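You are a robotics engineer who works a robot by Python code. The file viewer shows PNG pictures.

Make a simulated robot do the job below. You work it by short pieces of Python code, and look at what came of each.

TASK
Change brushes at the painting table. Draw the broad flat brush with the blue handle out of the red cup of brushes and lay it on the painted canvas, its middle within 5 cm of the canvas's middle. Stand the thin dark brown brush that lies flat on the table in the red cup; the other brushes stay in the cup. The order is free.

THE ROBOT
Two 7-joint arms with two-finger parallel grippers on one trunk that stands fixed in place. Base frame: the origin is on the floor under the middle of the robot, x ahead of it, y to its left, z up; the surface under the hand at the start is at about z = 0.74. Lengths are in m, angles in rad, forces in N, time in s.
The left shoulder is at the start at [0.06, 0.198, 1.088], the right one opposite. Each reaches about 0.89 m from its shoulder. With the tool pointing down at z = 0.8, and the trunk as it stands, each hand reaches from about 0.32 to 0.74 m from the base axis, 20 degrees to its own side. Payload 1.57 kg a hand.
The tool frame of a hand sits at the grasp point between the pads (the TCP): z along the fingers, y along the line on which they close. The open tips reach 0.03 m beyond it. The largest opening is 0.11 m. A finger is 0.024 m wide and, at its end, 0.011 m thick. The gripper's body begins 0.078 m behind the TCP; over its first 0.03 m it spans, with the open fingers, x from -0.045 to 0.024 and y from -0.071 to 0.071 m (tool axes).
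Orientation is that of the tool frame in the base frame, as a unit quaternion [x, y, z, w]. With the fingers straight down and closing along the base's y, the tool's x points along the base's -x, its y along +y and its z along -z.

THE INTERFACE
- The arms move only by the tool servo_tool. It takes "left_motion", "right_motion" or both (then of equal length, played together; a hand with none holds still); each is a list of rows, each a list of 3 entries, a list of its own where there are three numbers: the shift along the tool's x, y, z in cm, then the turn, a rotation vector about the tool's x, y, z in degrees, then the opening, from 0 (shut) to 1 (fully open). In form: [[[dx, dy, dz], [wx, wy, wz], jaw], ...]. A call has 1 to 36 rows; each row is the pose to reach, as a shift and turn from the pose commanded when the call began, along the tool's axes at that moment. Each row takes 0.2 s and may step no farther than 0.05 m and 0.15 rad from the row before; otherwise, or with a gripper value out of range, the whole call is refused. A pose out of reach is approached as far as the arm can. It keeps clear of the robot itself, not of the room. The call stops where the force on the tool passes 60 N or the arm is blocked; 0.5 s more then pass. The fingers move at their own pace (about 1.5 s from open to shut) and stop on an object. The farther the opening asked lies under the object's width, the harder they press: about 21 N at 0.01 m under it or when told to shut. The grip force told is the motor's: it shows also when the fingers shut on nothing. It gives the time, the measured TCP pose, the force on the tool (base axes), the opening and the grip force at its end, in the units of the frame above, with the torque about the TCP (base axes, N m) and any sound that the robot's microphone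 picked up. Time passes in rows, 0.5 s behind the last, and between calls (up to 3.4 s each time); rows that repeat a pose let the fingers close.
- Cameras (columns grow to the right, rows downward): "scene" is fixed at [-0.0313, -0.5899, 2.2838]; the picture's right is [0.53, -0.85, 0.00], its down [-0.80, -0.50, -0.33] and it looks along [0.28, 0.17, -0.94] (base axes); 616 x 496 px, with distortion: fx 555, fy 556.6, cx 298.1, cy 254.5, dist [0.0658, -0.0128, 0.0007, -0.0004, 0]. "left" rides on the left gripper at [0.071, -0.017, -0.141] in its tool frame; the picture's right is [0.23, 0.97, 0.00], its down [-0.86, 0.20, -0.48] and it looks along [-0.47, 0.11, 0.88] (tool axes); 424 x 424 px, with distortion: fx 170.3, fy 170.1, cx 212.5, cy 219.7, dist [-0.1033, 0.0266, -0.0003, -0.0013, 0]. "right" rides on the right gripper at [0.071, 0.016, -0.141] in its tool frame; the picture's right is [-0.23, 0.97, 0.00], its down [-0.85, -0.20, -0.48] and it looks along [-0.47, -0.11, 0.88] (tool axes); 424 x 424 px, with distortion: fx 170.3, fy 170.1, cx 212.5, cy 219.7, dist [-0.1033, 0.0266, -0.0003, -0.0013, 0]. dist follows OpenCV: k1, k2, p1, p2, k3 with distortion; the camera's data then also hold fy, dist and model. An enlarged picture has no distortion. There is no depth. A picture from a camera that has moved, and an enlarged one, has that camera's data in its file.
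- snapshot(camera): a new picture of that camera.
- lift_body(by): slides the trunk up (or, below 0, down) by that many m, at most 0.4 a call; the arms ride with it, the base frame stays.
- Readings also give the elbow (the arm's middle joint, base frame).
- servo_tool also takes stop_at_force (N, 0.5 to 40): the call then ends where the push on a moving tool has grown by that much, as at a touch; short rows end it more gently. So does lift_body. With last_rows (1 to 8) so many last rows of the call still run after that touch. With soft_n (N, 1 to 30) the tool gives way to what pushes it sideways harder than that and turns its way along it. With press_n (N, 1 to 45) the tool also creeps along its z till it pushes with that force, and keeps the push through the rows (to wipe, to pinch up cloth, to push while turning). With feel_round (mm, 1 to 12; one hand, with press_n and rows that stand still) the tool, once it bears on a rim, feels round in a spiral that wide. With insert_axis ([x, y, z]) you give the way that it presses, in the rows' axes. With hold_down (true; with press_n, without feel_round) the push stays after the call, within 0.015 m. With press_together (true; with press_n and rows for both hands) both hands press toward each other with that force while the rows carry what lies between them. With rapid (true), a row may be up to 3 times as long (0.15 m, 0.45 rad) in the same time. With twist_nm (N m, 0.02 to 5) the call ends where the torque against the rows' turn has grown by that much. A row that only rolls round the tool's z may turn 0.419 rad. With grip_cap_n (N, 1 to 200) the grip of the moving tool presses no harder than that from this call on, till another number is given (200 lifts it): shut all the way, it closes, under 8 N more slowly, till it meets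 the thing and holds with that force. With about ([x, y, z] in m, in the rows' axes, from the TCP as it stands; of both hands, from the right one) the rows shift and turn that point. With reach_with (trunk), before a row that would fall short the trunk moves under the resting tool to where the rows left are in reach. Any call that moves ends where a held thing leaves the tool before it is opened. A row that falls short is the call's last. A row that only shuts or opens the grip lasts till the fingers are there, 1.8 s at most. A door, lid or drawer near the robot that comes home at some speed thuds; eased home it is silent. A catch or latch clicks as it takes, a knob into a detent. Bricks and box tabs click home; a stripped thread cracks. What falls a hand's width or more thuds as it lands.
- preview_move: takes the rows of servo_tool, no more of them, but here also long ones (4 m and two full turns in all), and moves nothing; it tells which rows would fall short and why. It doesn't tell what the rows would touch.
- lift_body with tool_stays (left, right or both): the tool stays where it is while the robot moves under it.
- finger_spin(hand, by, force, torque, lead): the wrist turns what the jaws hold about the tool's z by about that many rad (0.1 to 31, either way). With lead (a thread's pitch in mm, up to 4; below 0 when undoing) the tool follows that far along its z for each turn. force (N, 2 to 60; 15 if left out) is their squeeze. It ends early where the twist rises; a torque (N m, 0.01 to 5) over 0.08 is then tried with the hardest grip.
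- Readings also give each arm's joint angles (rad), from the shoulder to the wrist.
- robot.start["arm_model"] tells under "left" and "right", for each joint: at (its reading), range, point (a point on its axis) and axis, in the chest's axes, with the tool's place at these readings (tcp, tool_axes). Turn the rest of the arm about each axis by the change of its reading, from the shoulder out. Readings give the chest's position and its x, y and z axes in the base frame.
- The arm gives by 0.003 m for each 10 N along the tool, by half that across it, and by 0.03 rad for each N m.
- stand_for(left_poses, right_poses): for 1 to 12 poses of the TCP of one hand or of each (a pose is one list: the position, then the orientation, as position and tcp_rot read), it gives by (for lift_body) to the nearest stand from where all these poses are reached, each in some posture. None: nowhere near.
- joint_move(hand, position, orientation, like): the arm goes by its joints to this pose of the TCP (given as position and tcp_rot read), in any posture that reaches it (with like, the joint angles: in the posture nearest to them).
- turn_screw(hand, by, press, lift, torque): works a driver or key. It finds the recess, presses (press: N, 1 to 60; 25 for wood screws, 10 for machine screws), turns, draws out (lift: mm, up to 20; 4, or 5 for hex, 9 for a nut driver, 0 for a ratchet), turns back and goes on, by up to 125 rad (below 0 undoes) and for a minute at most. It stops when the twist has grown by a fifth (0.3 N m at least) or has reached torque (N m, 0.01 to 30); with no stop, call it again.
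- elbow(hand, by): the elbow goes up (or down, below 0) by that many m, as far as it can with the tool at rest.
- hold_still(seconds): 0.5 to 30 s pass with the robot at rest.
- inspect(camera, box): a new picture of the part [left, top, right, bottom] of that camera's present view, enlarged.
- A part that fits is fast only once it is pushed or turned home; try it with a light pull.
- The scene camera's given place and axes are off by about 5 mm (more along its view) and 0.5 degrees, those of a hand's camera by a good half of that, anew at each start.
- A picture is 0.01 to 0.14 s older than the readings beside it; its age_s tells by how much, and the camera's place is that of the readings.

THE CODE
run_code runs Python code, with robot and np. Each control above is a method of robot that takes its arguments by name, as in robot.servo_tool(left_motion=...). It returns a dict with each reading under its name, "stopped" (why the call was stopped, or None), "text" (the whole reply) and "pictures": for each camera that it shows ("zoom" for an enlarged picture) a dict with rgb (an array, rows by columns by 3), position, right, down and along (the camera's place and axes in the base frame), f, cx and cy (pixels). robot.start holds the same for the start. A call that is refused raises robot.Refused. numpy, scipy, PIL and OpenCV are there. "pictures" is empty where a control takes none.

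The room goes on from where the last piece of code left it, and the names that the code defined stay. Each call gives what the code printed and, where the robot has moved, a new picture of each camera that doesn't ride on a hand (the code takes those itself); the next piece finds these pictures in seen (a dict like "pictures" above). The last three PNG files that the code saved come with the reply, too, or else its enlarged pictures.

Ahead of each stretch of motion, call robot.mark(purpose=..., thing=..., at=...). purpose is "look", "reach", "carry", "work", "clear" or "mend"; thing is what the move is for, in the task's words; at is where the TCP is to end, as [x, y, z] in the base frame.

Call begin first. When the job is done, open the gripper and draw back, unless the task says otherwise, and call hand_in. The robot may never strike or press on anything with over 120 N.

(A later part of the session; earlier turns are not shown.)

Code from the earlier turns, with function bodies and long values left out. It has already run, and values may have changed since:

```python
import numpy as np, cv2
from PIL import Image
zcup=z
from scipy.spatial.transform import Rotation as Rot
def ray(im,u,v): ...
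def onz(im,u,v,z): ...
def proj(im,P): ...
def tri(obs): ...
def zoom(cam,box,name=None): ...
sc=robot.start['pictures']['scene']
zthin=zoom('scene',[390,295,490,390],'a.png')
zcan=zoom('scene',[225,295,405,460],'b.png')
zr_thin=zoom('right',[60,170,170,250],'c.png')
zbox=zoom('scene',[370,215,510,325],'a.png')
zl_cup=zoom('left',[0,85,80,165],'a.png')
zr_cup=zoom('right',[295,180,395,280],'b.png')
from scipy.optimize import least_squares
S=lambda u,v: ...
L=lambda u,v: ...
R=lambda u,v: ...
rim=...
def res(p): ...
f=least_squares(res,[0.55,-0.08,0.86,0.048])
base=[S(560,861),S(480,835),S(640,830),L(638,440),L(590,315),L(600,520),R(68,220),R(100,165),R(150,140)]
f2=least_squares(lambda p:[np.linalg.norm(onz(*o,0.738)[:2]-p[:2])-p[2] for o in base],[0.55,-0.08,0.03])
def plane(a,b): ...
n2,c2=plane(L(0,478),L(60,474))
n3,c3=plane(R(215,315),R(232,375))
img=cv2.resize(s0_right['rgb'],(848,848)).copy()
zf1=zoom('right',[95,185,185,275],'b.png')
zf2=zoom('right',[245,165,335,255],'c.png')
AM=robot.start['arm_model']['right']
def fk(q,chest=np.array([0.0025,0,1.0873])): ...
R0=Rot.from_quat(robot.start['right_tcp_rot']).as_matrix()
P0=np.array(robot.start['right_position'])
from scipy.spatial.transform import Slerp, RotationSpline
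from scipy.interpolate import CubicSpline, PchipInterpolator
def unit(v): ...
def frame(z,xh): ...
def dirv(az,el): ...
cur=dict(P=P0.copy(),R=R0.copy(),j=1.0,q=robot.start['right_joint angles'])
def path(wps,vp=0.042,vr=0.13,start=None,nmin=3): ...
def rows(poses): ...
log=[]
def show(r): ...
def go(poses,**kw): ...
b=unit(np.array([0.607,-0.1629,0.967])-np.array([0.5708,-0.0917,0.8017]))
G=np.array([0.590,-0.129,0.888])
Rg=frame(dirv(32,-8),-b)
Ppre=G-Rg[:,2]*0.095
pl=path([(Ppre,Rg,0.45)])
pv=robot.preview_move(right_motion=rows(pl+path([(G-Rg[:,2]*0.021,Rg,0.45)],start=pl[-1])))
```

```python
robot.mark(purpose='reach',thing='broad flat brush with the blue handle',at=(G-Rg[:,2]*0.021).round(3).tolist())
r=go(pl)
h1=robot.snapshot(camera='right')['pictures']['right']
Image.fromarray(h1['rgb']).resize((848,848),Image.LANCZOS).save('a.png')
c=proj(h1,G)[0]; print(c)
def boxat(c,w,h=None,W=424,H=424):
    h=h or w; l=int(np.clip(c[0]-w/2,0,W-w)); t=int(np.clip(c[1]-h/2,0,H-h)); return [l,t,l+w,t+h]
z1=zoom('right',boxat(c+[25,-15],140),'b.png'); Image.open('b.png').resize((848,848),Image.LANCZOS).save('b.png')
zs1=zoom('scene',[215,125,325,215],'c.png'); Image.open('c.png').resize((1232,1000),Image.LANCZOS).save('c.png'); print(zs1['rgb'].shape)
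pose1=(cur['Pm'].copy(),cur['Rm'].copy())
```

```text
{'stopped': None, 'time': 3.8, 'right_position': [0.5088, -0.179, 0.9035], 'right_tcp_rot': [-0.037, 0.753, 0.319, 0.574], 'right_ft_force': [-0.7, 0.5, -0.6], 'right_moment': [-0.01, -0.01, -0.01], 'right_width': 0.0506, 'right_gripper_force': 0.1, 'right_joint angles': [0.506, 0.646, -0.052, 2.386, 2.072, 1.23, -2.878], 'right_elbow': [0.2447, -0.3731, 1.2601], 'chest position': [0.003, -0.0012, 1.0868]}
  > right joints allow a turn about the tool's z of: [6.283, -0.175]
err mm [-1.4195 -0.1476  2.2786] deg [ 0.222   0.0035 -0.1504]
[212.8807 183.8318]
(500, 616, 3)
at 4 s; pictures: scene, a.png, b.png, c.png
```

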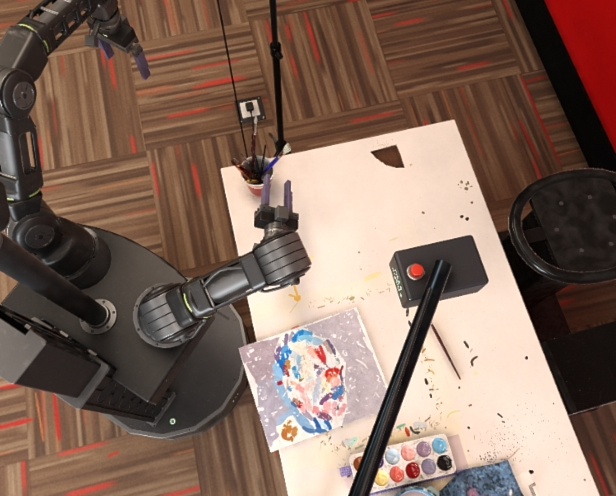

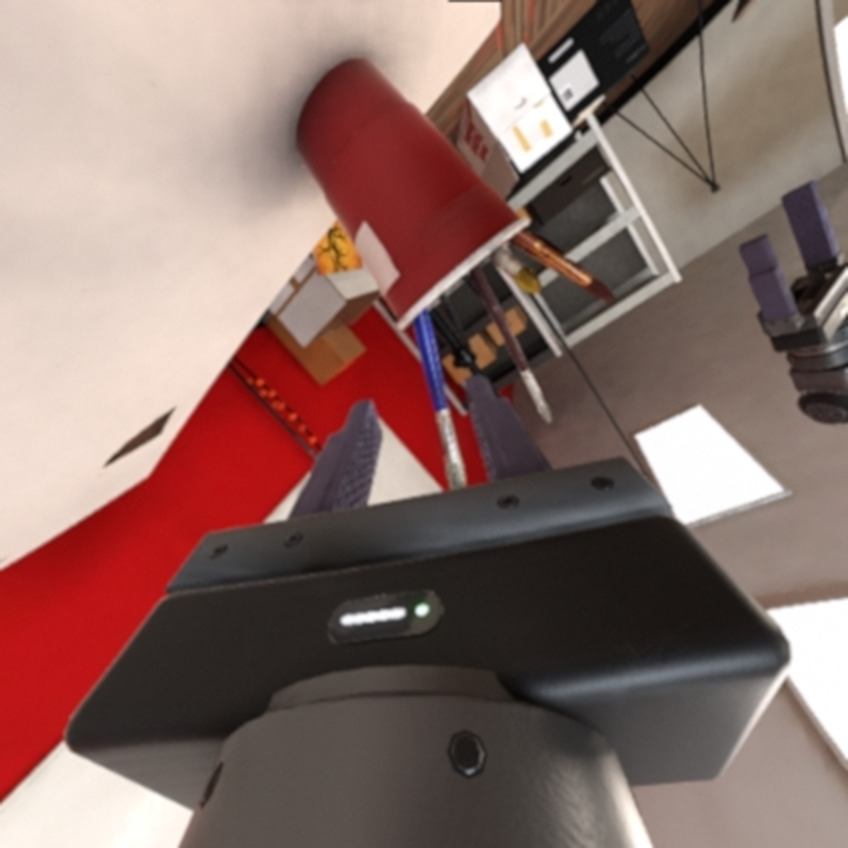

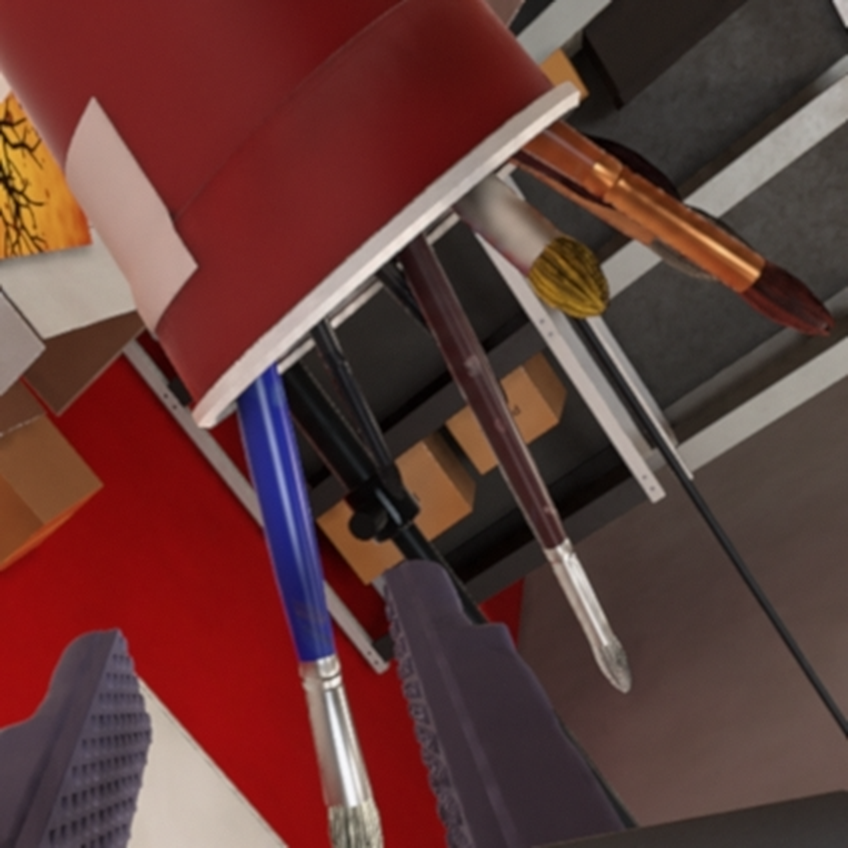

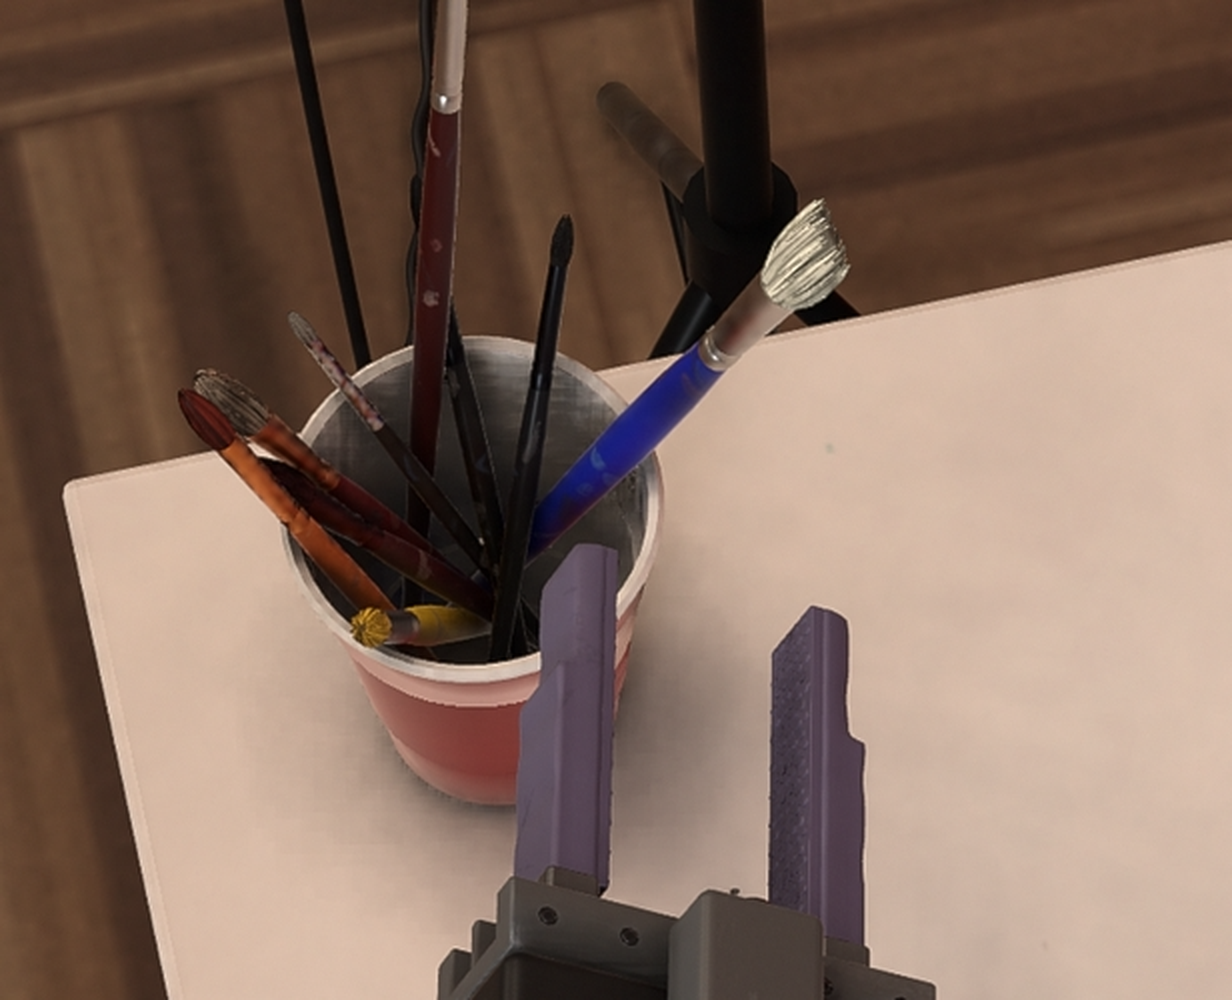

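```python
H1=lambda u,v:(z1,u/2,v/2); S1=lambda u,v:(zs1,u/2,v/2)
for im in (sc,zcup,zthin,zcan,zbox,zs1): im['cam']='scene'; im['k']=None
for im in (s0_right,zr_thin,zr_cup,zf1,zf2): im['cam']='right'; im['k']=0
for im in (h1,z1): im['cam']='right'; im['k']=1
for im in (s0_left,zl_cup): im['cam']='left'; im['k']=None
poses={0:(P0,R0),1:pose1}
pts=dict(tc=[S(119,538),R(467,120),(s0_left,225/2,260/2)],lf=[S(502,165),R(580,570),H1(557,544)],ot=[S(236,446),R(657,276),H1(832,328)],of=[S(283,498),R(567,264),H1(752,278)],
 st=[S(347,368),R(537,352),L(95,465)],ye=[S(425,683),R(352,224),H1(590,300)],bt=[S(622,270),L(2,718)],
 lab=[S(627,767),R(126,246),H1(94,97)],lab2=[S(629,738),R(158,281),H1(197,266)],spot=[S(486,353),R(440,421),H1(473,366)],
 bf=[S(768,412),H1(318,661)],te=[(zthin,413,442),(zr_thin,66,172)],tf=[(zthin,265,153),(zr_thin,250,230)],c2=[(zcan,436,37),(s0_right,343/2,360/2)],c1=[(zcan,73,161),(s0_right,446/2,104/2)],
 d1=[(zthin,446,261),(zr_thin,153,251)],d2=[(zthin,492,410),(zr_thin,69,212)],d3=[(zthin,408,485),(zr_thin,49,151)],d4=[(zthin,236,453),(zr_thin,109,95)])
w0=0.055;w1=0.0253
known=[((zf1,314,101),0,[0.012,-w0,0.03]),((zf1,346,178),0,[-0.012,-w0,0.03]),((zf2,67,98),0,[0.012,w0,0.03]),((zf2,73,182),0,[-0.012,w0,0.03]),
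 (H1(120,629),1,[0.012,-w1,0.03]),(H1(151,722),1,[-0.012,-w1,0.03]),(H1(385,573),1,[0.012,w1,0.03]),
 (S1(616,551),1,[-0.012,w1,0.03]),(S1(811,606),1,[-0.012,-w1,0.03]),(S1(772,653),1,[0.012,-w1,0.03])]
CI=dict(scene=0,right=1,left=2)
def corr(im,cal=None,dp=None):
    cal=CAL if cal is None else cal; dp=DP if dp is None else dp
    c=cal[CI[im['cam']]]; M=np.stack([im['right'],im['down'],im['along']],1); M2=M@Rot.from_rotvec(c[3:]).as_matrix()
    o=dict(im); o.update(position=im['position']+M@c[:3]+dp.get(im.get('k'),0),right=M2[:,0],down=M2[:,1],along=M2[:,2]); return o
def bundle():
    global CAL,DP,X
    ks=list(poses); names=list(pts)
    x0=np.concatenate([np.zeros(18+3*len(ks))]+[tri(pts[n])[0] for n in names])
    def un(x): return x[:18].reshape(3,6),{k:x[18+3*i:21+3*i] for i,k in enumerate(ks)},dict(zip(names,x[18+3*len(ks):].reshape(-1,3)))
    def e(o,P,cal,dp):
        im=corr(o[0],cal,dp); d=np.linalg.norm(P-im['position']); px=proj(im,P)[0]-o[1:]
        return px/np.hypot(1.0,0.0005*im['f']/d)
    def f(x):
        cal,dp,X=un(x); r=[cal[0]/[.005,.005,.01,.007,.007,.007],cal[1]/[.003,.003,.004,.004,.004,.004],cal[2]/[.003,.003,.004,.004,.004,.004]]+[dp[k]/0.001 for k in ks]
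        for n in names: r+=[e(o,X[n],cal,dp) for o in pts[n]]
        for o,k,p in known: r.append(e(o,poses[k][0]+dp[k]+poses[k][1]@p,cal,dp))
        return np.concatenate(r)
    s=least_squares(f,x0,x_scale=0.003,loss='soft_l1'); CAL,DP,X=un(s.x)
    print(CAL,DP,s.cost)
    for n in names: print(n,X[n],[e(o,X[n],CAL,DP).round(1).tolist() for o in pts[n]])
    print([e(o,poses[k][0]+DP[k]+poses[k][1]@p,CAL,DP).round(1).tolist() for o,k,p in known])
bundle()
C=lambda o:(corr(o[0]),o[1],o[2])
n2,c2=plane(C(H1(263,400)),C(H1(353,810)))
B={}
for nm,o in dict(low=S(600,580),rim=S(690,490),ferr=S(768,410),bris=S(840,340),tip=S(890,285)).items():
    p,d=ray(*C(o)); B[nm]=p+d*(c2-n2@p)/(n2@d); print(nm,B[nm], pose1[1].T@(B[nm]-pose1[0]))
```

```text
[[ 0.0016  0.0004  0.0073  0.0026 -0.0035  0.0027]
 [ 0.003  -0.0003 -0.0032  0.0012  0.0047 -0.    ]
 [-0.0008 -0.0007 -0.0052 -0.0002 -0.0026 -0.0012]] {0: array([-0.0003,  0.0005,  0.0006]), 1: array([ 0.0004, -0.0003, -0.0007])} 43.942822624684624
tc [0.5403 0.0575 0.7343] [[-0.5, -0.6], [-0.7, -0.6], [-3.2, 0.6]]
lf [ 0.596  -0.0535  0.9465] [[-0.1, -0.3], [-0.2, -0.2], [0.1, 0.1]]
ot [ 0.5055 -0.0334  0.9245] [[0.2, 0.7], [0.4, 0.7], [-0.1, -0.3]]
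of [ 0.5074 -0.0431  0.9055] [[-0.2, 0.1], [0.3, -0.4], [-0.5, 0.2]]
st [ 0.5548 -0.0286  0.8872] [[0.4, -1.2], [-0.2, 0.9], [0.3, -1.5]]
ye [ 0.4911 -0.0941  0.8845] [[-0.1, 0.7], [2.1, -0.0], [-0.9, 0.2]]
bt [ 0.6087 -0.0748  0.876 ] [[-0.8, 15.5], [-0.2, 1.2]]
lab [ 0.5291 -0.124   0.8045] [[0.2, 0.1], [-0.1, 0.1], [0.2, -0.1]]
lab2 [ 0.5245 -0.1301  0.8376] [[0.3, -1.0], [-0.6, -2.7], [0.3, 0.0]]
spot [ 0.5754 -0.0574  0.8887] [[0.5, 0.2], [0.1, 0.3], [0.3, -0.3]]
bf [ 0.585  -0.1377  0.9199] [[0.8, 0.2], [0.7, -0.4]]
te [ 0.3546 -0.8572  0.7445] [[0.2, -0.3], [-0.1, -0.6]]
tf [ 0.4476 -0.7237  0.7441] [[-0.2, 0.3], [0.1, 0.6]]
c2 [ 0.3817 -0.5227  0.7324] [[-0.2, 0.2], [0.1, 1.5]]
c1 [ 0.1072 -0.3034  0.7442] [[-0.1, -0.0], [-0.2, 0.1]]
d1 [ 0.4484 -0.831   0.739 ] [[-0.0, 0.0], [0.0, 0.0]]
d2 [ 0.392  -0.8854  0.7385] [[0.2, -0.3], [-0.1, -0.5]]
d3 [ 0.335  -0.8657  0.7385] [[-0.0, 0.0], [0.0, 0.0]]
d4 [ 0.3026 -0.7838  0.7385] [[-0.2, 0.2], [0.0, 0.4]]
[[-0.6, -0.7], [0.2, 1.3], [-0.5, 0.0], [0.7, 3.1], [0.2, -2.0], [1.4, 2.4], [-2.0, -2.2], [1.7, -0.1], [-0.7, -0.8], [-1.3, 0.2]]
low [ 0.5654 -0.0928  0.8186] [0.083  0.0074 0.1044]
rim [ 0.5764 -0.117   0.8736] [0.023  0.0076 0.0934]
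ferr [ 0.586  -0.1363  0.9183] [-0.0259  0.0078  0.0852]
bris [ 0.5933 -0.154   0.9577] [-0.0689  0.008   0.0767]
tip [ 0.5999 -0.1646  0.9834] [-0.0973  0.008   0.0732]
at 4 s; pictures: none, as the robot has not moved
```

```python
pts.pop('bt');pts.pop('c2')
known=[(o,k,[np.sign(p[0])*0.0112,p[1],p[2]]) for o,k,p in known]
bundle()
n2,c2=plane(C(H1(263,400)),C(H1(353,810)))
for nm,o in dict(low=S(600,580),rim=S(690,490),ferr=S(768,410),bris=S(840,340),tip=S(890,285)).items():
    p,d=ray(*C(o)); B[nm]=p+d*(c2-n2@p)/(n2@d); print(nm,B[nm], pose1[1].T@(B[nm]-pose1[0]))
rimc=[C(o) for o in rim]
f=least_squares(lambda p:[np.linalg.norm(onz(*o,p[2])[:2]-p[:2])-p[3] for o in rimc],[0.55,-0.08,0.86,0.048]); print('rim',f.x,np.abs(f.fun).max()); RIM=f.x
f2=least_squares(lambda p:[np.linalg.norm(onz(*C(o),0.739)[:2]-p[:2])-p[2] for o in base],[0.55,-0.08,0.03]); print(f2.x,f2.fun)
th=np.linspace(0,6.283,80); ring=np.c_[RIM[0]+RIM[3]*np.cos(th),RIM[1]+RIM[3]*np.sin(th),0*th+RIM[2]]
img=cv2.resize(z1['rgb'],(848,848)).copy()
for q in proj(corr(z1),ring): cv2.circle(img,(int(q[0]*2),int(q[1]*2)),2,(0,255,0),-1)
Image.fromarray(img).save('a.png')
cc=[onz(corr(zcan),u,v,0.744) for u,v in ((73,161),(436,37),(172,476))]; print(cc, (cc[1]+cc[2])/2); CAN=(cc[1]+cc[2])/2
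b=unit(B['bris']-B['low']); print(b)
```

```text
[[ 0.001   0.0012  0.0059  0.0032 -0.0031  0.0027]
 [ 0.0028  0.     -0.003   0.0019  0.0056  0.0003]
 [-0.003  -0.0019 -0.0038  0.0007 -0.0034  0.0004]] {0: array([-0.0003,  0.0005,  0.0006]), 1: array([ 0.0006, -0.0001, -0.0006])} 20.739696527529198
tc [0.5399 0.057  0.7357] [[-0.6, -0.4], [-0.6, -0.4], [-3.1, 0.9]]
lf [ 0.5962 -0.0534  0.9468] [[-0.1, -0.2], [-0.2, -0.2], [0.0, 0.1]]
ot [ 0.5056 -0.0333  0.9248] [[0.3, 0.7], [0.4, 0.7], [-0.0, -0.3]]
of [ 0.5075 -0.0431  0.9059] [[-0.2, 0.1], [0.3, -0.3], [-0.4, 0.2]]
st [ 0.5541 -0.0287  0.8877] [[-0.0, -0.2], [-0.1, 0.2], [0.1, -0.2]]
ye [ 0.4912 -0.0942  0.8849] [[-0.0, 0.8], [2.0, 0.0], [-0.8, 0.1]]
lab [ 0.5291 -0.124   0.8049] [[0.1, 0.1], [-0.2, 0.3], [0.3, -0.1]]
lab2 [ 0.5246 -0.13    0.838 ] [[0.3, -1.1], [-0.7, -2.6], [0.3, 0.0]]
spot [ 0.5756 -0.0573  0.889 ] [[0.5, 0.3], [0.2, 0.4], [0.3, -0.4]]
bf [ 0.5851 -0.1376  0.9202] [[0.8, 0.1], [0.7, -0.3]]
te [ 0.3549 -0.858   0.7428] [[0.2, -0.3], [-0.1, -0.6]]
tf [ 0.4482 -0.7243  0.7424] [[-0.2, 0.3], [0.2, 0.6]]
c1 [ 0.1071 -0.3033  0.7437] [[-0.1, -0.1], [-0.3, 0.1]]
d1 [ 0.4491 -0.8318  0.7372] [[-0.0, 0.0], [0.0, 0.0]]
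d2 [ 0.3925 -0.8863  0.7367] [[0.2, -0.3], [-0.1, -0.5]]
d3 [ 0.3353 -0.8665  0.7368] [[-0.0, 0.0], [0.0, 0.1]]
d4 [ 0.3029 -0.7844  0.7369] [[-0.2, 0.3], [0.0, 0.5]]
[[-0.2, 0.2], [-0.5, -0.3], [-0.4, 1.0], [0.6, 1.3], [0.5, -1.2], [0.9, 1.0], [-1.8, -1.4], [1.1, 0.4], [-1.4, -0.3], [-1.0, -0.5]]
low [ 0.5655 -0.0928  0.8192] [0.0825 0.0075 0.1043]
rim [ 0.5765 -0.117   0.8742] [0.0224 0.0078 0.0934]
ferr [ 0.586  -0.1364  0.9188] [-0.0264  0.0079  0.0852]
bris [ 0.5934 -0.154   0.9582] [-0.0694  0.0081  0.0767]
tip [ 0.5999 -0.1646  0.9839] [-0.0978  0.0082  0.0731]
rim [ 0.5454 -0.0869  0.8557  0.0498] 0.0021367934548108813
[ 0.5455 -0.0872  0.0285] [ 0.0007  0.0019  0.0012 -0.0019 -0.0007  0.0016 -0.0012 -0.0027  0.001 ]
[array([ 0.107 , -0.3036,  0.744 ]), array([ 0.379 , -0.5236,  0.744 ]), array([-0.0704, -0.5245,  0.744 ])] [ 0.1543 -0.5241  0.744 ]
[ 0.1805 -0.3961  0.9003]
at 4 s; pictures: a.png
```

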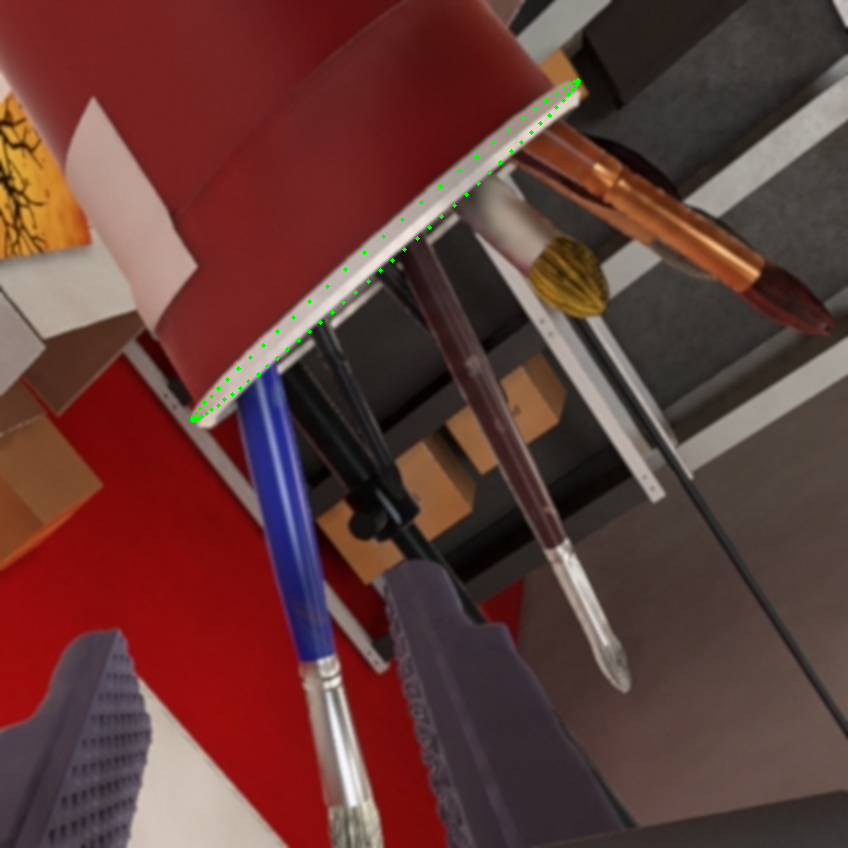

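```python
nb,cb=plane(C(H1(320,330)),C(H1(385,465)))
for o in (S(622,270),S(597,440),S(578,560),S(555,710)):
    p,d=ray(*C(o)); P=p+d*(cb-nb@p)/(nb@d); print(P,pose1[1].T@(P-pose1[0]),proj(corr(z1),P)*2)
print('yellow',pose1[1].T@(X['ye']-pose1[0]))
Pg=cur['P']+cur['R']@np.array([-0.002,0.0078,0.0685]); Rg=cur['R'].copy()
pl_in=path([(cur['P']+cur['R']@np.array([-0.002,0.0078,0.035]),Rg,0.27),(Pg,Rg,0.27)],vp=0.015)
Pup=Pg+b*0.165
pl_up=path([(Pup,Rg,0)],start=pl_in[-1],vp=0.03)
print(robot.preview_move(right_motion=rows(pl_in+pl_up))['text'])
```

```text
[ 0.6079 -0.0779  0.9018] [-0.0006  0.0376  0.1365] [[392.7469 481.1343]]
[ 0.5822 -0.084   0.8598] [0.0435 0.0253 0.1174] [[324.1652 338.7164]]
[ 0.5648 -0.0868  0.8254] [0.0791 0.0152 0.1061] [[252.0531 188.9672]]
[ 0.5415 -0.0914  0.7828] [0.1233 0.0028 0.0899] [[133.3529 -57.5275]]
yellow [0.0489 0.0666 0.0321]
every row is in reach
at 4 s; pictures: scene
```

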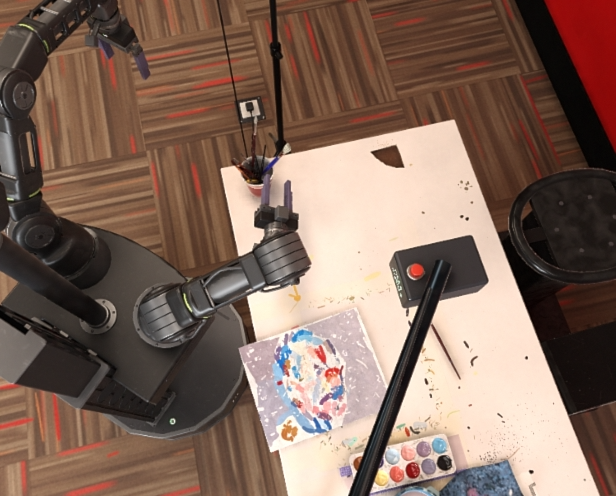

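```python
robot.mark(purpose='reach',thing='broad flat brush with the blue handle',at=Pg.round(3).tolist())
r=go(pl_in)
def big(z,name):
    a=Image.fromarray(z['rgb']); a.resize((a.width*2,a.height*2),Image.LANCZOS).save(name)
def zz(cam,box,name=None,k=None):
    z=zoom(cam,box) if box else robot.snapshot(camera=cam)['pictures'][cam]
    z['cam']=cam; z['k']=k
    if name: big(z,name)
    return z
z2=zz('right',[140,110,290,260],'a.png',2); zs2=zz('scene',[215,125,325,215],'b.png'); pose2=(cur['Pm'].copy(),cur['Rm'].copy())
```

```text
{'stopped': None, 'time': 5.9, 'right_position': [0.5625, -0.1378, 0.898], 'right_tcp_rot': [-0.038, 0.754, 0.317, 0.574], 'right_ft_force': [0.7, -1.1, -0.4], 'right_moment': [-0.01, -0.03, 0.0], 'right_width': 0.0292, 'right_gripper_force': 0.0, 'right_joint angles': [0.398, 0.738, 0.03, 2.257, 2.239, 1.148, -2.89], 'right_elbow': [0.2767, -0.3491, 1.2468], 'chest position': [0.0015, 0.0002, 1.0874]}
  > right joints allow a turn about the tool's z of: [6.283, -0.349]
err mm [-2.6142 -0.4763  1.1397] deg [-0.053   0.0238 -0.2   ]
at 6 s; pictures: scene, a.png, b.png
```

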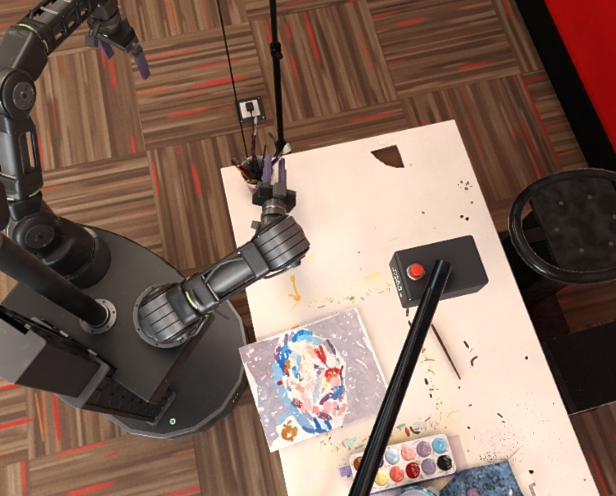

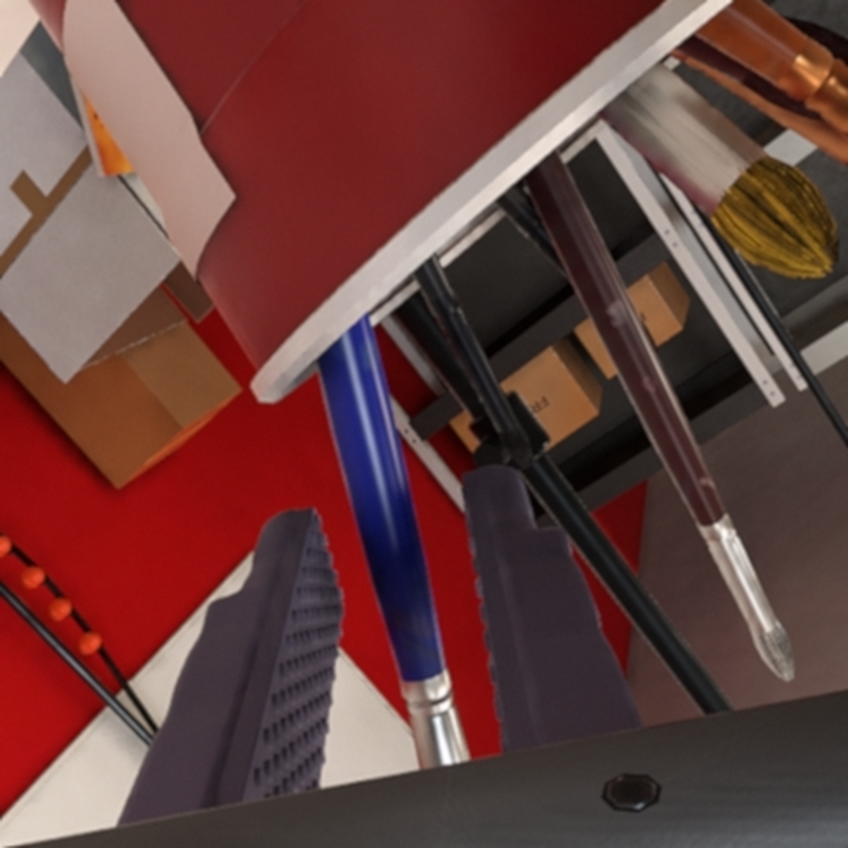

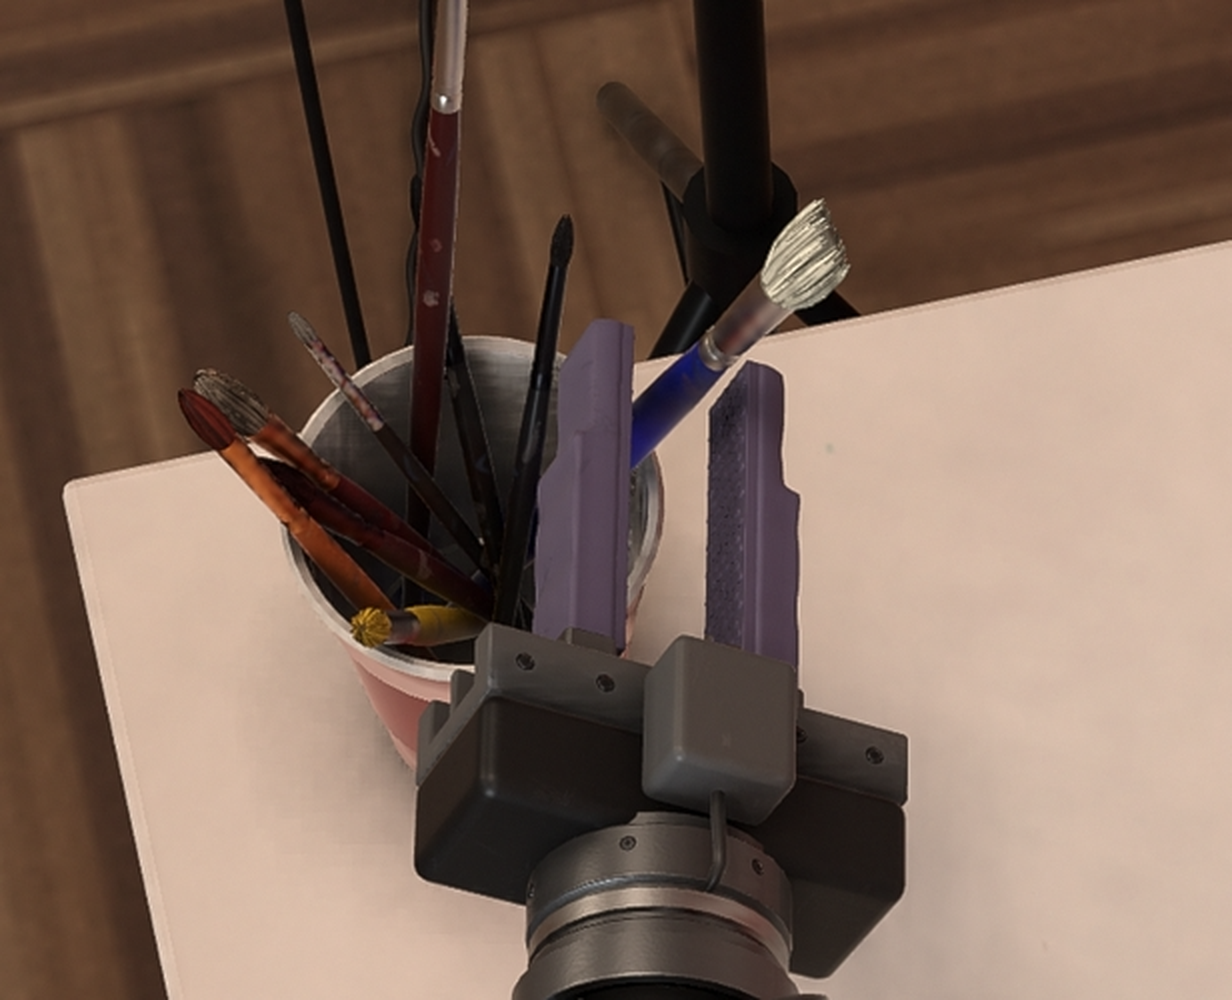

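```python
H2=lambda u,v:(z2,u/2,v/2); S2=lambda u,v:(zs2,u/2,v/2)
poses[2]=pose2; w2=0.0147
pts['bf'].append(H2(423,679)); pts['lf'].append(H2(713,521)); pts['lab2'].append(H2(235,197)); pts['spot'].append(H2(618,314))
known+=[(H2(314,508),2,[0.0112,-w2,0.03]),(H2(343,608),2,[-0.0112,-w2,0.03]),(H2(463,476),2,[0.0112,w2,0.03]),(S2(634,327),2,[-0.0112,w2,0.03]),(S2(748,361),2,[-0.0112,-w2,0.03]),(S2(710,409),2,[0.0112,-w2,0.03])]
import io,contextlib
with contextlib.redirect_stdout(io.StringIO()): bundle()
print(CAL,DP,X['bf'],X['te'],X['tf'],X['d1'])
bf_t=pose2[1].T@(X['bf']-pose2[0]-DP[2]); b_t=pose2[1].T@b; g_t=bf_t-b_t*bf_t[0]/b_t[0]; print(bf_t,b_t,g_t)
if 0.012<g_t[2]<0.0245 and abs(g_t[1])<0.002:
    r=go([(cur['P'],cur['R'],0.0)])
    z3=zz('right',[140,110,290,260],'a.png'); zs3=zz('scene',[215,125,325,215],'b.png')
```

```text
[[ 0.0013  0.0009  0.0059  0.0027 -0.0035  0.0029]
 [ 0.0023  0.0003 -0.0027  0.0035  0.0066  0.0004]
 [-0.0028 -0.0023 -0.0037  0.0008 -0.0033  0.0005]] {0: array([-0.0004,  0.0005,  0.0003]), 1: array([ 0.0002,  0.0003, -0.0011]), 2: array([ 0.0004, -0.0004,  0.0005])} [ 0.5851 -0.1372  0.9191] [ 0.3546 -0.8582  0.7414] [ 0.448  -0.7244  0.7411] [ 0.4488 -0.8319  0.7357]
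[-0.0255  0.0004  0.0163] [-0.9835 -0.0003 -0.1808] [0.     0.0004 0.021 ]
{'stopped': None, 'time': 6.9, 'right_position': [0.5641, -0.1379, 0.8986], 'right_tcp_rot': [-0.038, 0.754, 0.317, 0.574], 'right_ft_force': [0.4, 0.5, 1.0], 'right_moment': [0.02, 0.01, -0.02], 'right_width': 0.0102, 'right_gripper_force': 21.5, 'right_joint angles': [0.398, 0.737, 0.028, 2.257, 2.238, 1.147, -2.889], 'right_elbow': [0.2789, -0.3555, 1.2471], 'chest position': [0.0015, 0.0002, 1.0874]}
  > right joints allow a turn about the tool's z of: [6.283, -0.349]
err mm [-1.0142 -0.5763  1.7397] deg [-0.053   0.0238 -0.2   ]
at 7 s; pictures: scene, a.png, b.png
```

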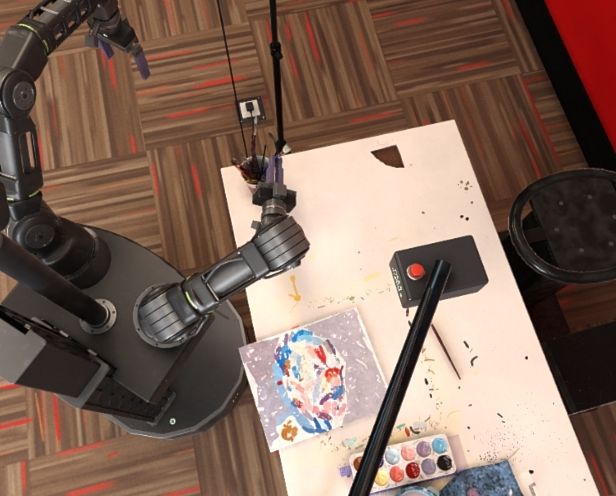

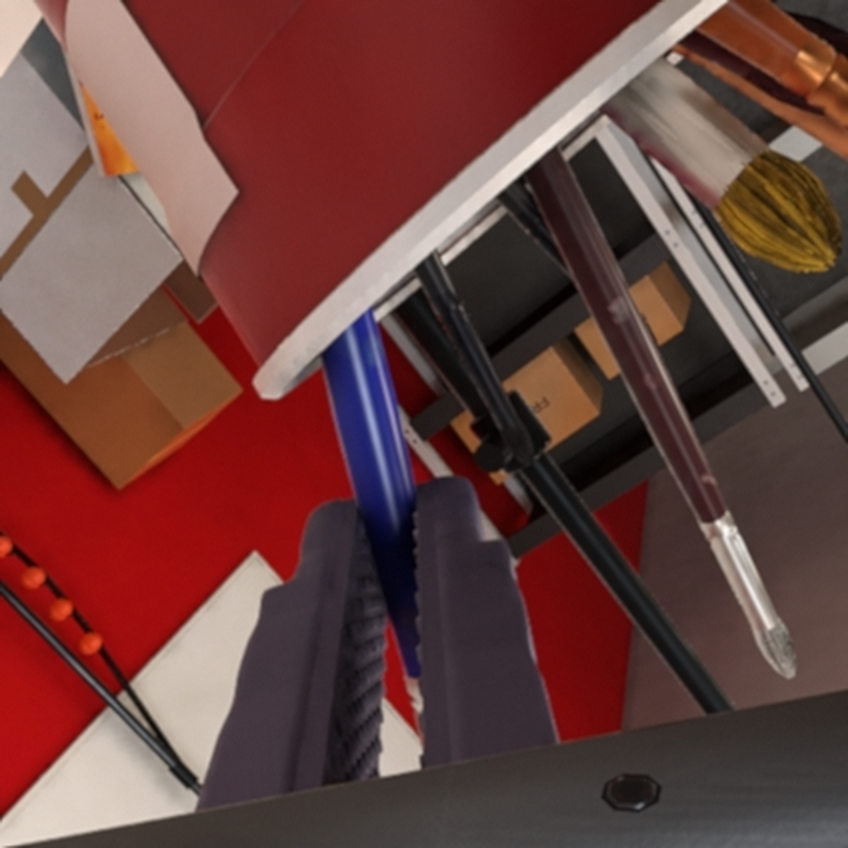

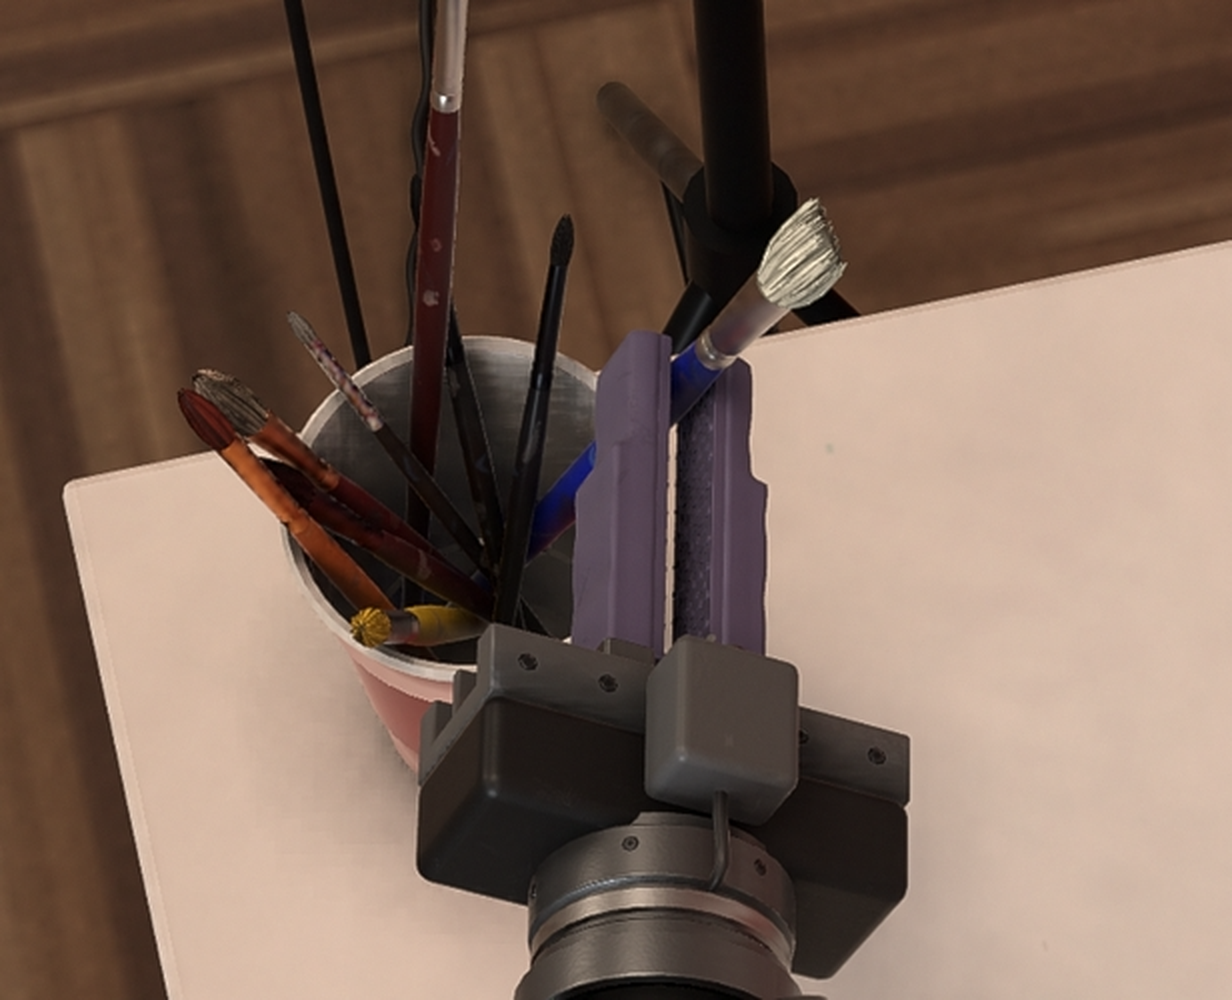

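```python
Pg=cur['P'].copy()
robot.mark(purpose='carry',thing='broad flat brush with the blue handle',at=(Pg+b*0.165).round(3).tolist())
r=go(path([(Pg+b*0.065,Rg,0.0)],vp=0.009))
h4=zz('right',None,'a.png'); zs4=zz('scene',[215,125,325,215],'b.png')
```

```text
{'stopped': None, 'time': 9.2, 'right_position': [0.5748, -0.164, 0.9561], 'right_tcp_rot': [-0.038, 0.754, 0.318, 0.573], 'right_ft_force': [0.2, -0.6, 0.2], 'right_moment': [0.01, -0.01, -0.02], 'right_width': 0.0102, 'right_gripper_force': 21.2, 'right_joint angles': [0.394, 0.538, 0.024, 2.272, 2.164, 1.044, -2.719], 'right_elbow': [0.2326, -0.3479, 1.2915], 'chest position': [0.0014, 0.0001, 1.0874]}
  > right joints allow a turn about the tool's z of: [6.283, -0.349]
err mm [-2.0466 -0.9286  0.7212] deg [ 0.0289  0.1146 -0.0978]
at 9 s; pictures: scene, a.png, b.png
```

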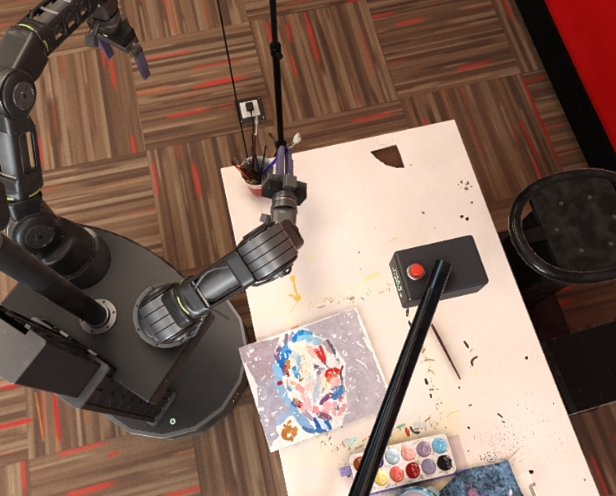

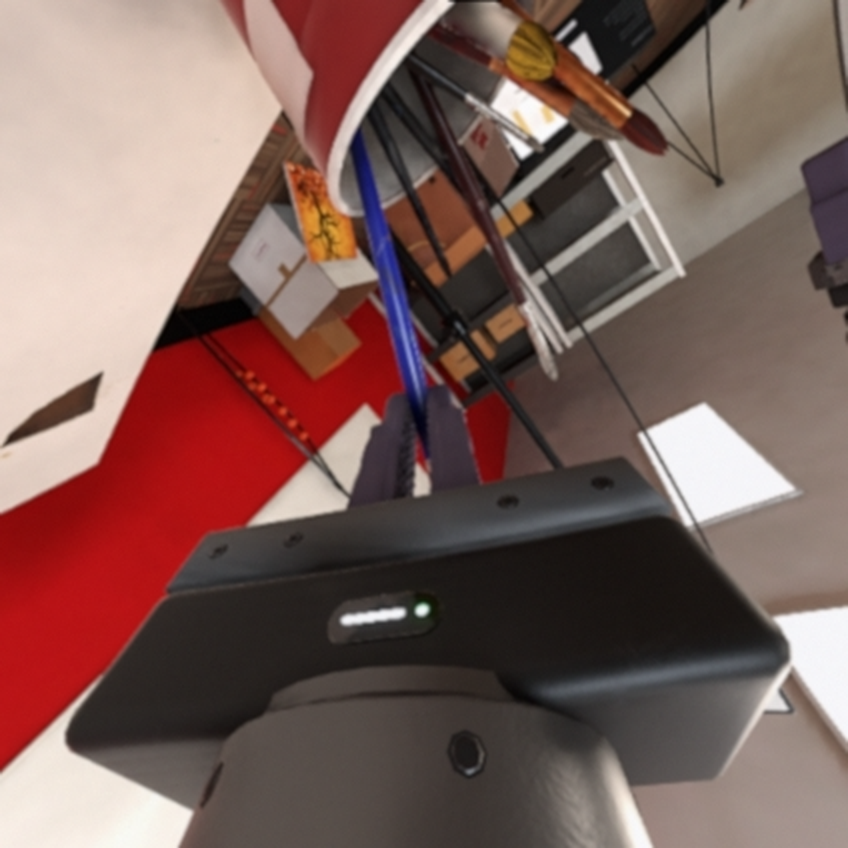

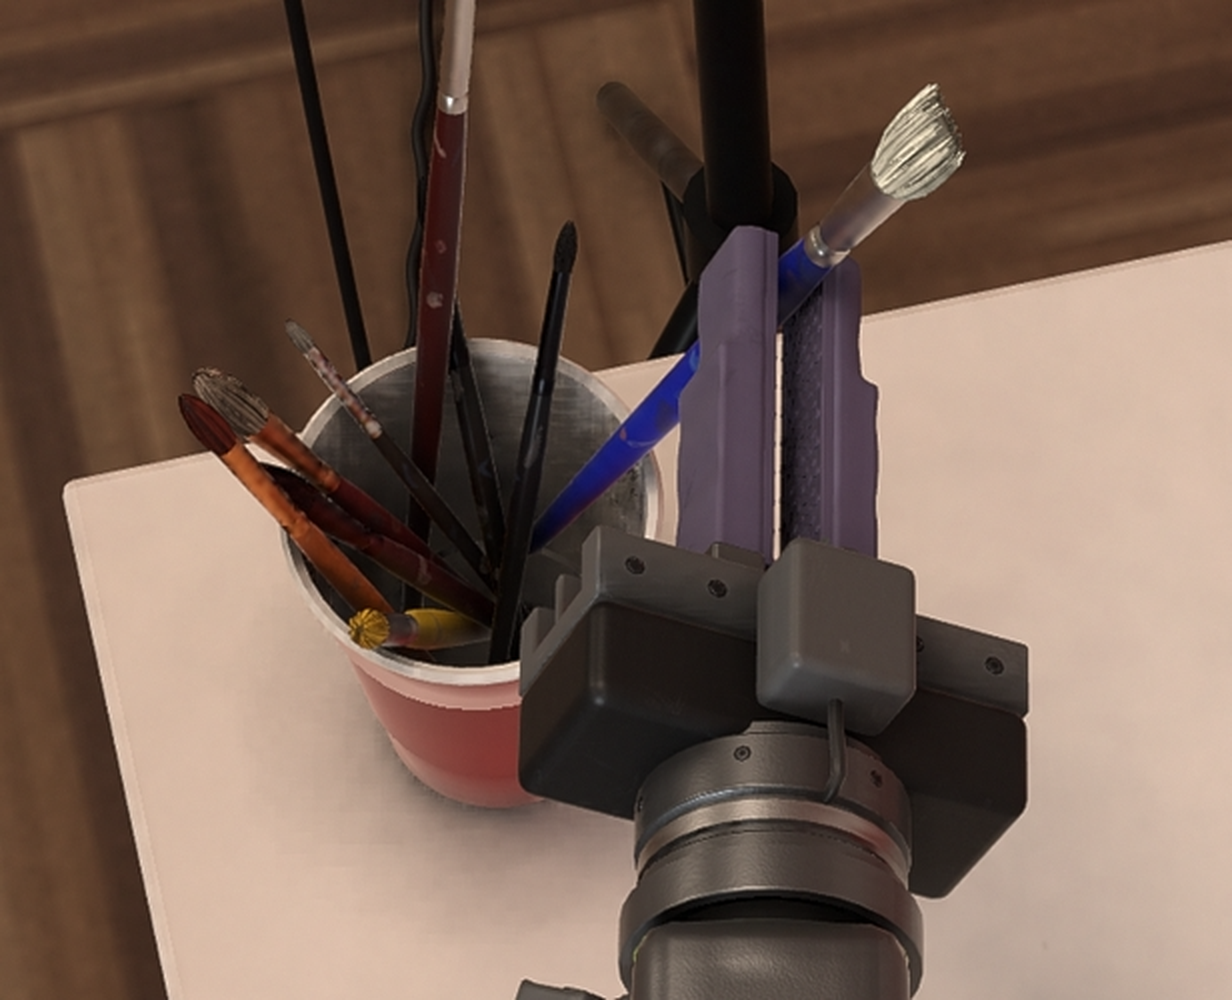

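```python
h_t=-b_t; g_t=np.array([0,0,0.021]); end_t=g_t+h_t*0.172; tip_t=g_t-h_t*0.099; mid_t=(end_t+tip_t)/2
def Rflat(az,h_t,roll=0):
    h=dirv(az,0); Rb=frame([0,0,-1],h); Rb=Rot.from_rotvec(h*np.radians(roll)).as_matrix()@Rb
    Bt=np.stack([h_t,[0,1,0],np.cross(h_t,[0,1,0])],1); return Rot.from_matrix(Rb@Bt.T).as_matrix()
Rc=Rflat(180,h_t); print(Rc)
Pc=np.array([CAN[0],CAN[1],0.744+0.011])-Rc@mid_t; print(Pc)
Pup=Pg+b*0.16
Rmid=Slerp([0,1],Rot.from_matrix([Rg,Rc]))
pl=path([(Pup,Rg,0),(np.array([0.53,-0.28,1.045]),Rmid(0.2).as_matrix(),0),(np.array([0.27,-0.48,0.895]),Rmid(0.85).as_matrix(),0),(Pc+[0,0,0.045],Rc,0)],vp=0.032,vr=0.12)
print(len(pl))
cone=np.array([onz(zbox,u,v,zb) for zb in np.arange(1.17,1.7,0.02) for u,v in ((86,222),(117,320),(148,420),(112,170),(445,95),(472,348))]+[onz(sc,u,v,zb) for zb in np.arange(1.2,1.8,0.02) for u,v in np.linspace((435,265),(348,496),20)])
for P,Rm,j in pl[::2]:
    w=P-Rm[:,2]*0.243; print(P,'end',P+Rm@end_t,'wrist',w,np.linalg.norm(w-[0.061,-0.198,1.088]).round(3),np.linalg.norm(cone-w,axis=1).min().round(3))
print(robot.preview_move(right_motion=rows(pl+[(Pc,Rc,0)]))['text'])
```

```text
[[-0.9835 -0.0001 -0.1808]
 [-0.0001  1.     -0.    ]
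 [ 0.1808  0.     -0.9835]]
[ 0.1946 -0.5241  0.7757]
24
[ 0.5805 -0.1648  0.965 ] end [ 0.5669 -0.0856  0.8072] wrist [ 0.3764 -0.2923  0.9988] 0.341 0.316
[ 0.592  -0.1785  1.0136] end [ 0.5784 -0.0993  0.8559] wrist [ 0.3879 -0.306   1.0474] 0.347 0.279
[ 0.5846 -0.2211  1.0429] end [ 0.5577 -0.1486  0.8837] wrist [ 0.3842 -0.3464  1.0992] 0.356 0.223
[ 0.5428 -0.2672  1.0449] end [ 0.4918 -0.2068  0.8865] wrist [ 0.3536 -0.3863  1.1403] 0.352 0.177
[ 0.4982 -0.3105  1.0409] end [ 0.4212 -0.2631  0.8888] wrist [ 0.3282 -0.4194  1.1762] 0.358 0.147
[ 0.4529 -0.3497  1.0239] end [ 0.352  -0.314   0.8829] wrist [ 0.3075 -0.4457  1.1934] 0.365 0.129
[ 0.4081 -0.3849  0.9984] end [ 0.2864 -0.3594  0.8724] wrist [ 0.2911 -0.4662  1.1953] 0.369 0.121
[ 0.3641 -0.4169  0.9679] end [ 0.2247 -0.4     0.8601] wrist [ 0.2785 -0.4822  1.1858] 0.371 0.12
[ 0.3206 -0.4468  0.9347] end [ 0.1664 -0.437   0.8482] wrist [ 0.2692 -0.4947  1.1673] 0.371 0.124
[ 0.277  -0.4755  0.9004] end [ 0.1111 -0.4711  0.8388] wrist [ 0.263  -0.5045  1.1413] 0.371 0.126
[ 0.2345 -0.5018  0.8632] end [ 0.0622 -0.5003  0.8226] wrist [ 0.2508 -0.5156  1.1052] 0.37 0.14
[ 0.2012 -0.5205  0.8279] end [ 0.0259 -0.5203  0.8039] wrist [ 0.2406 -0.5228  1.0677] 0.372 0.164
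every row is in reach
at 9 s; pictures: scene
```

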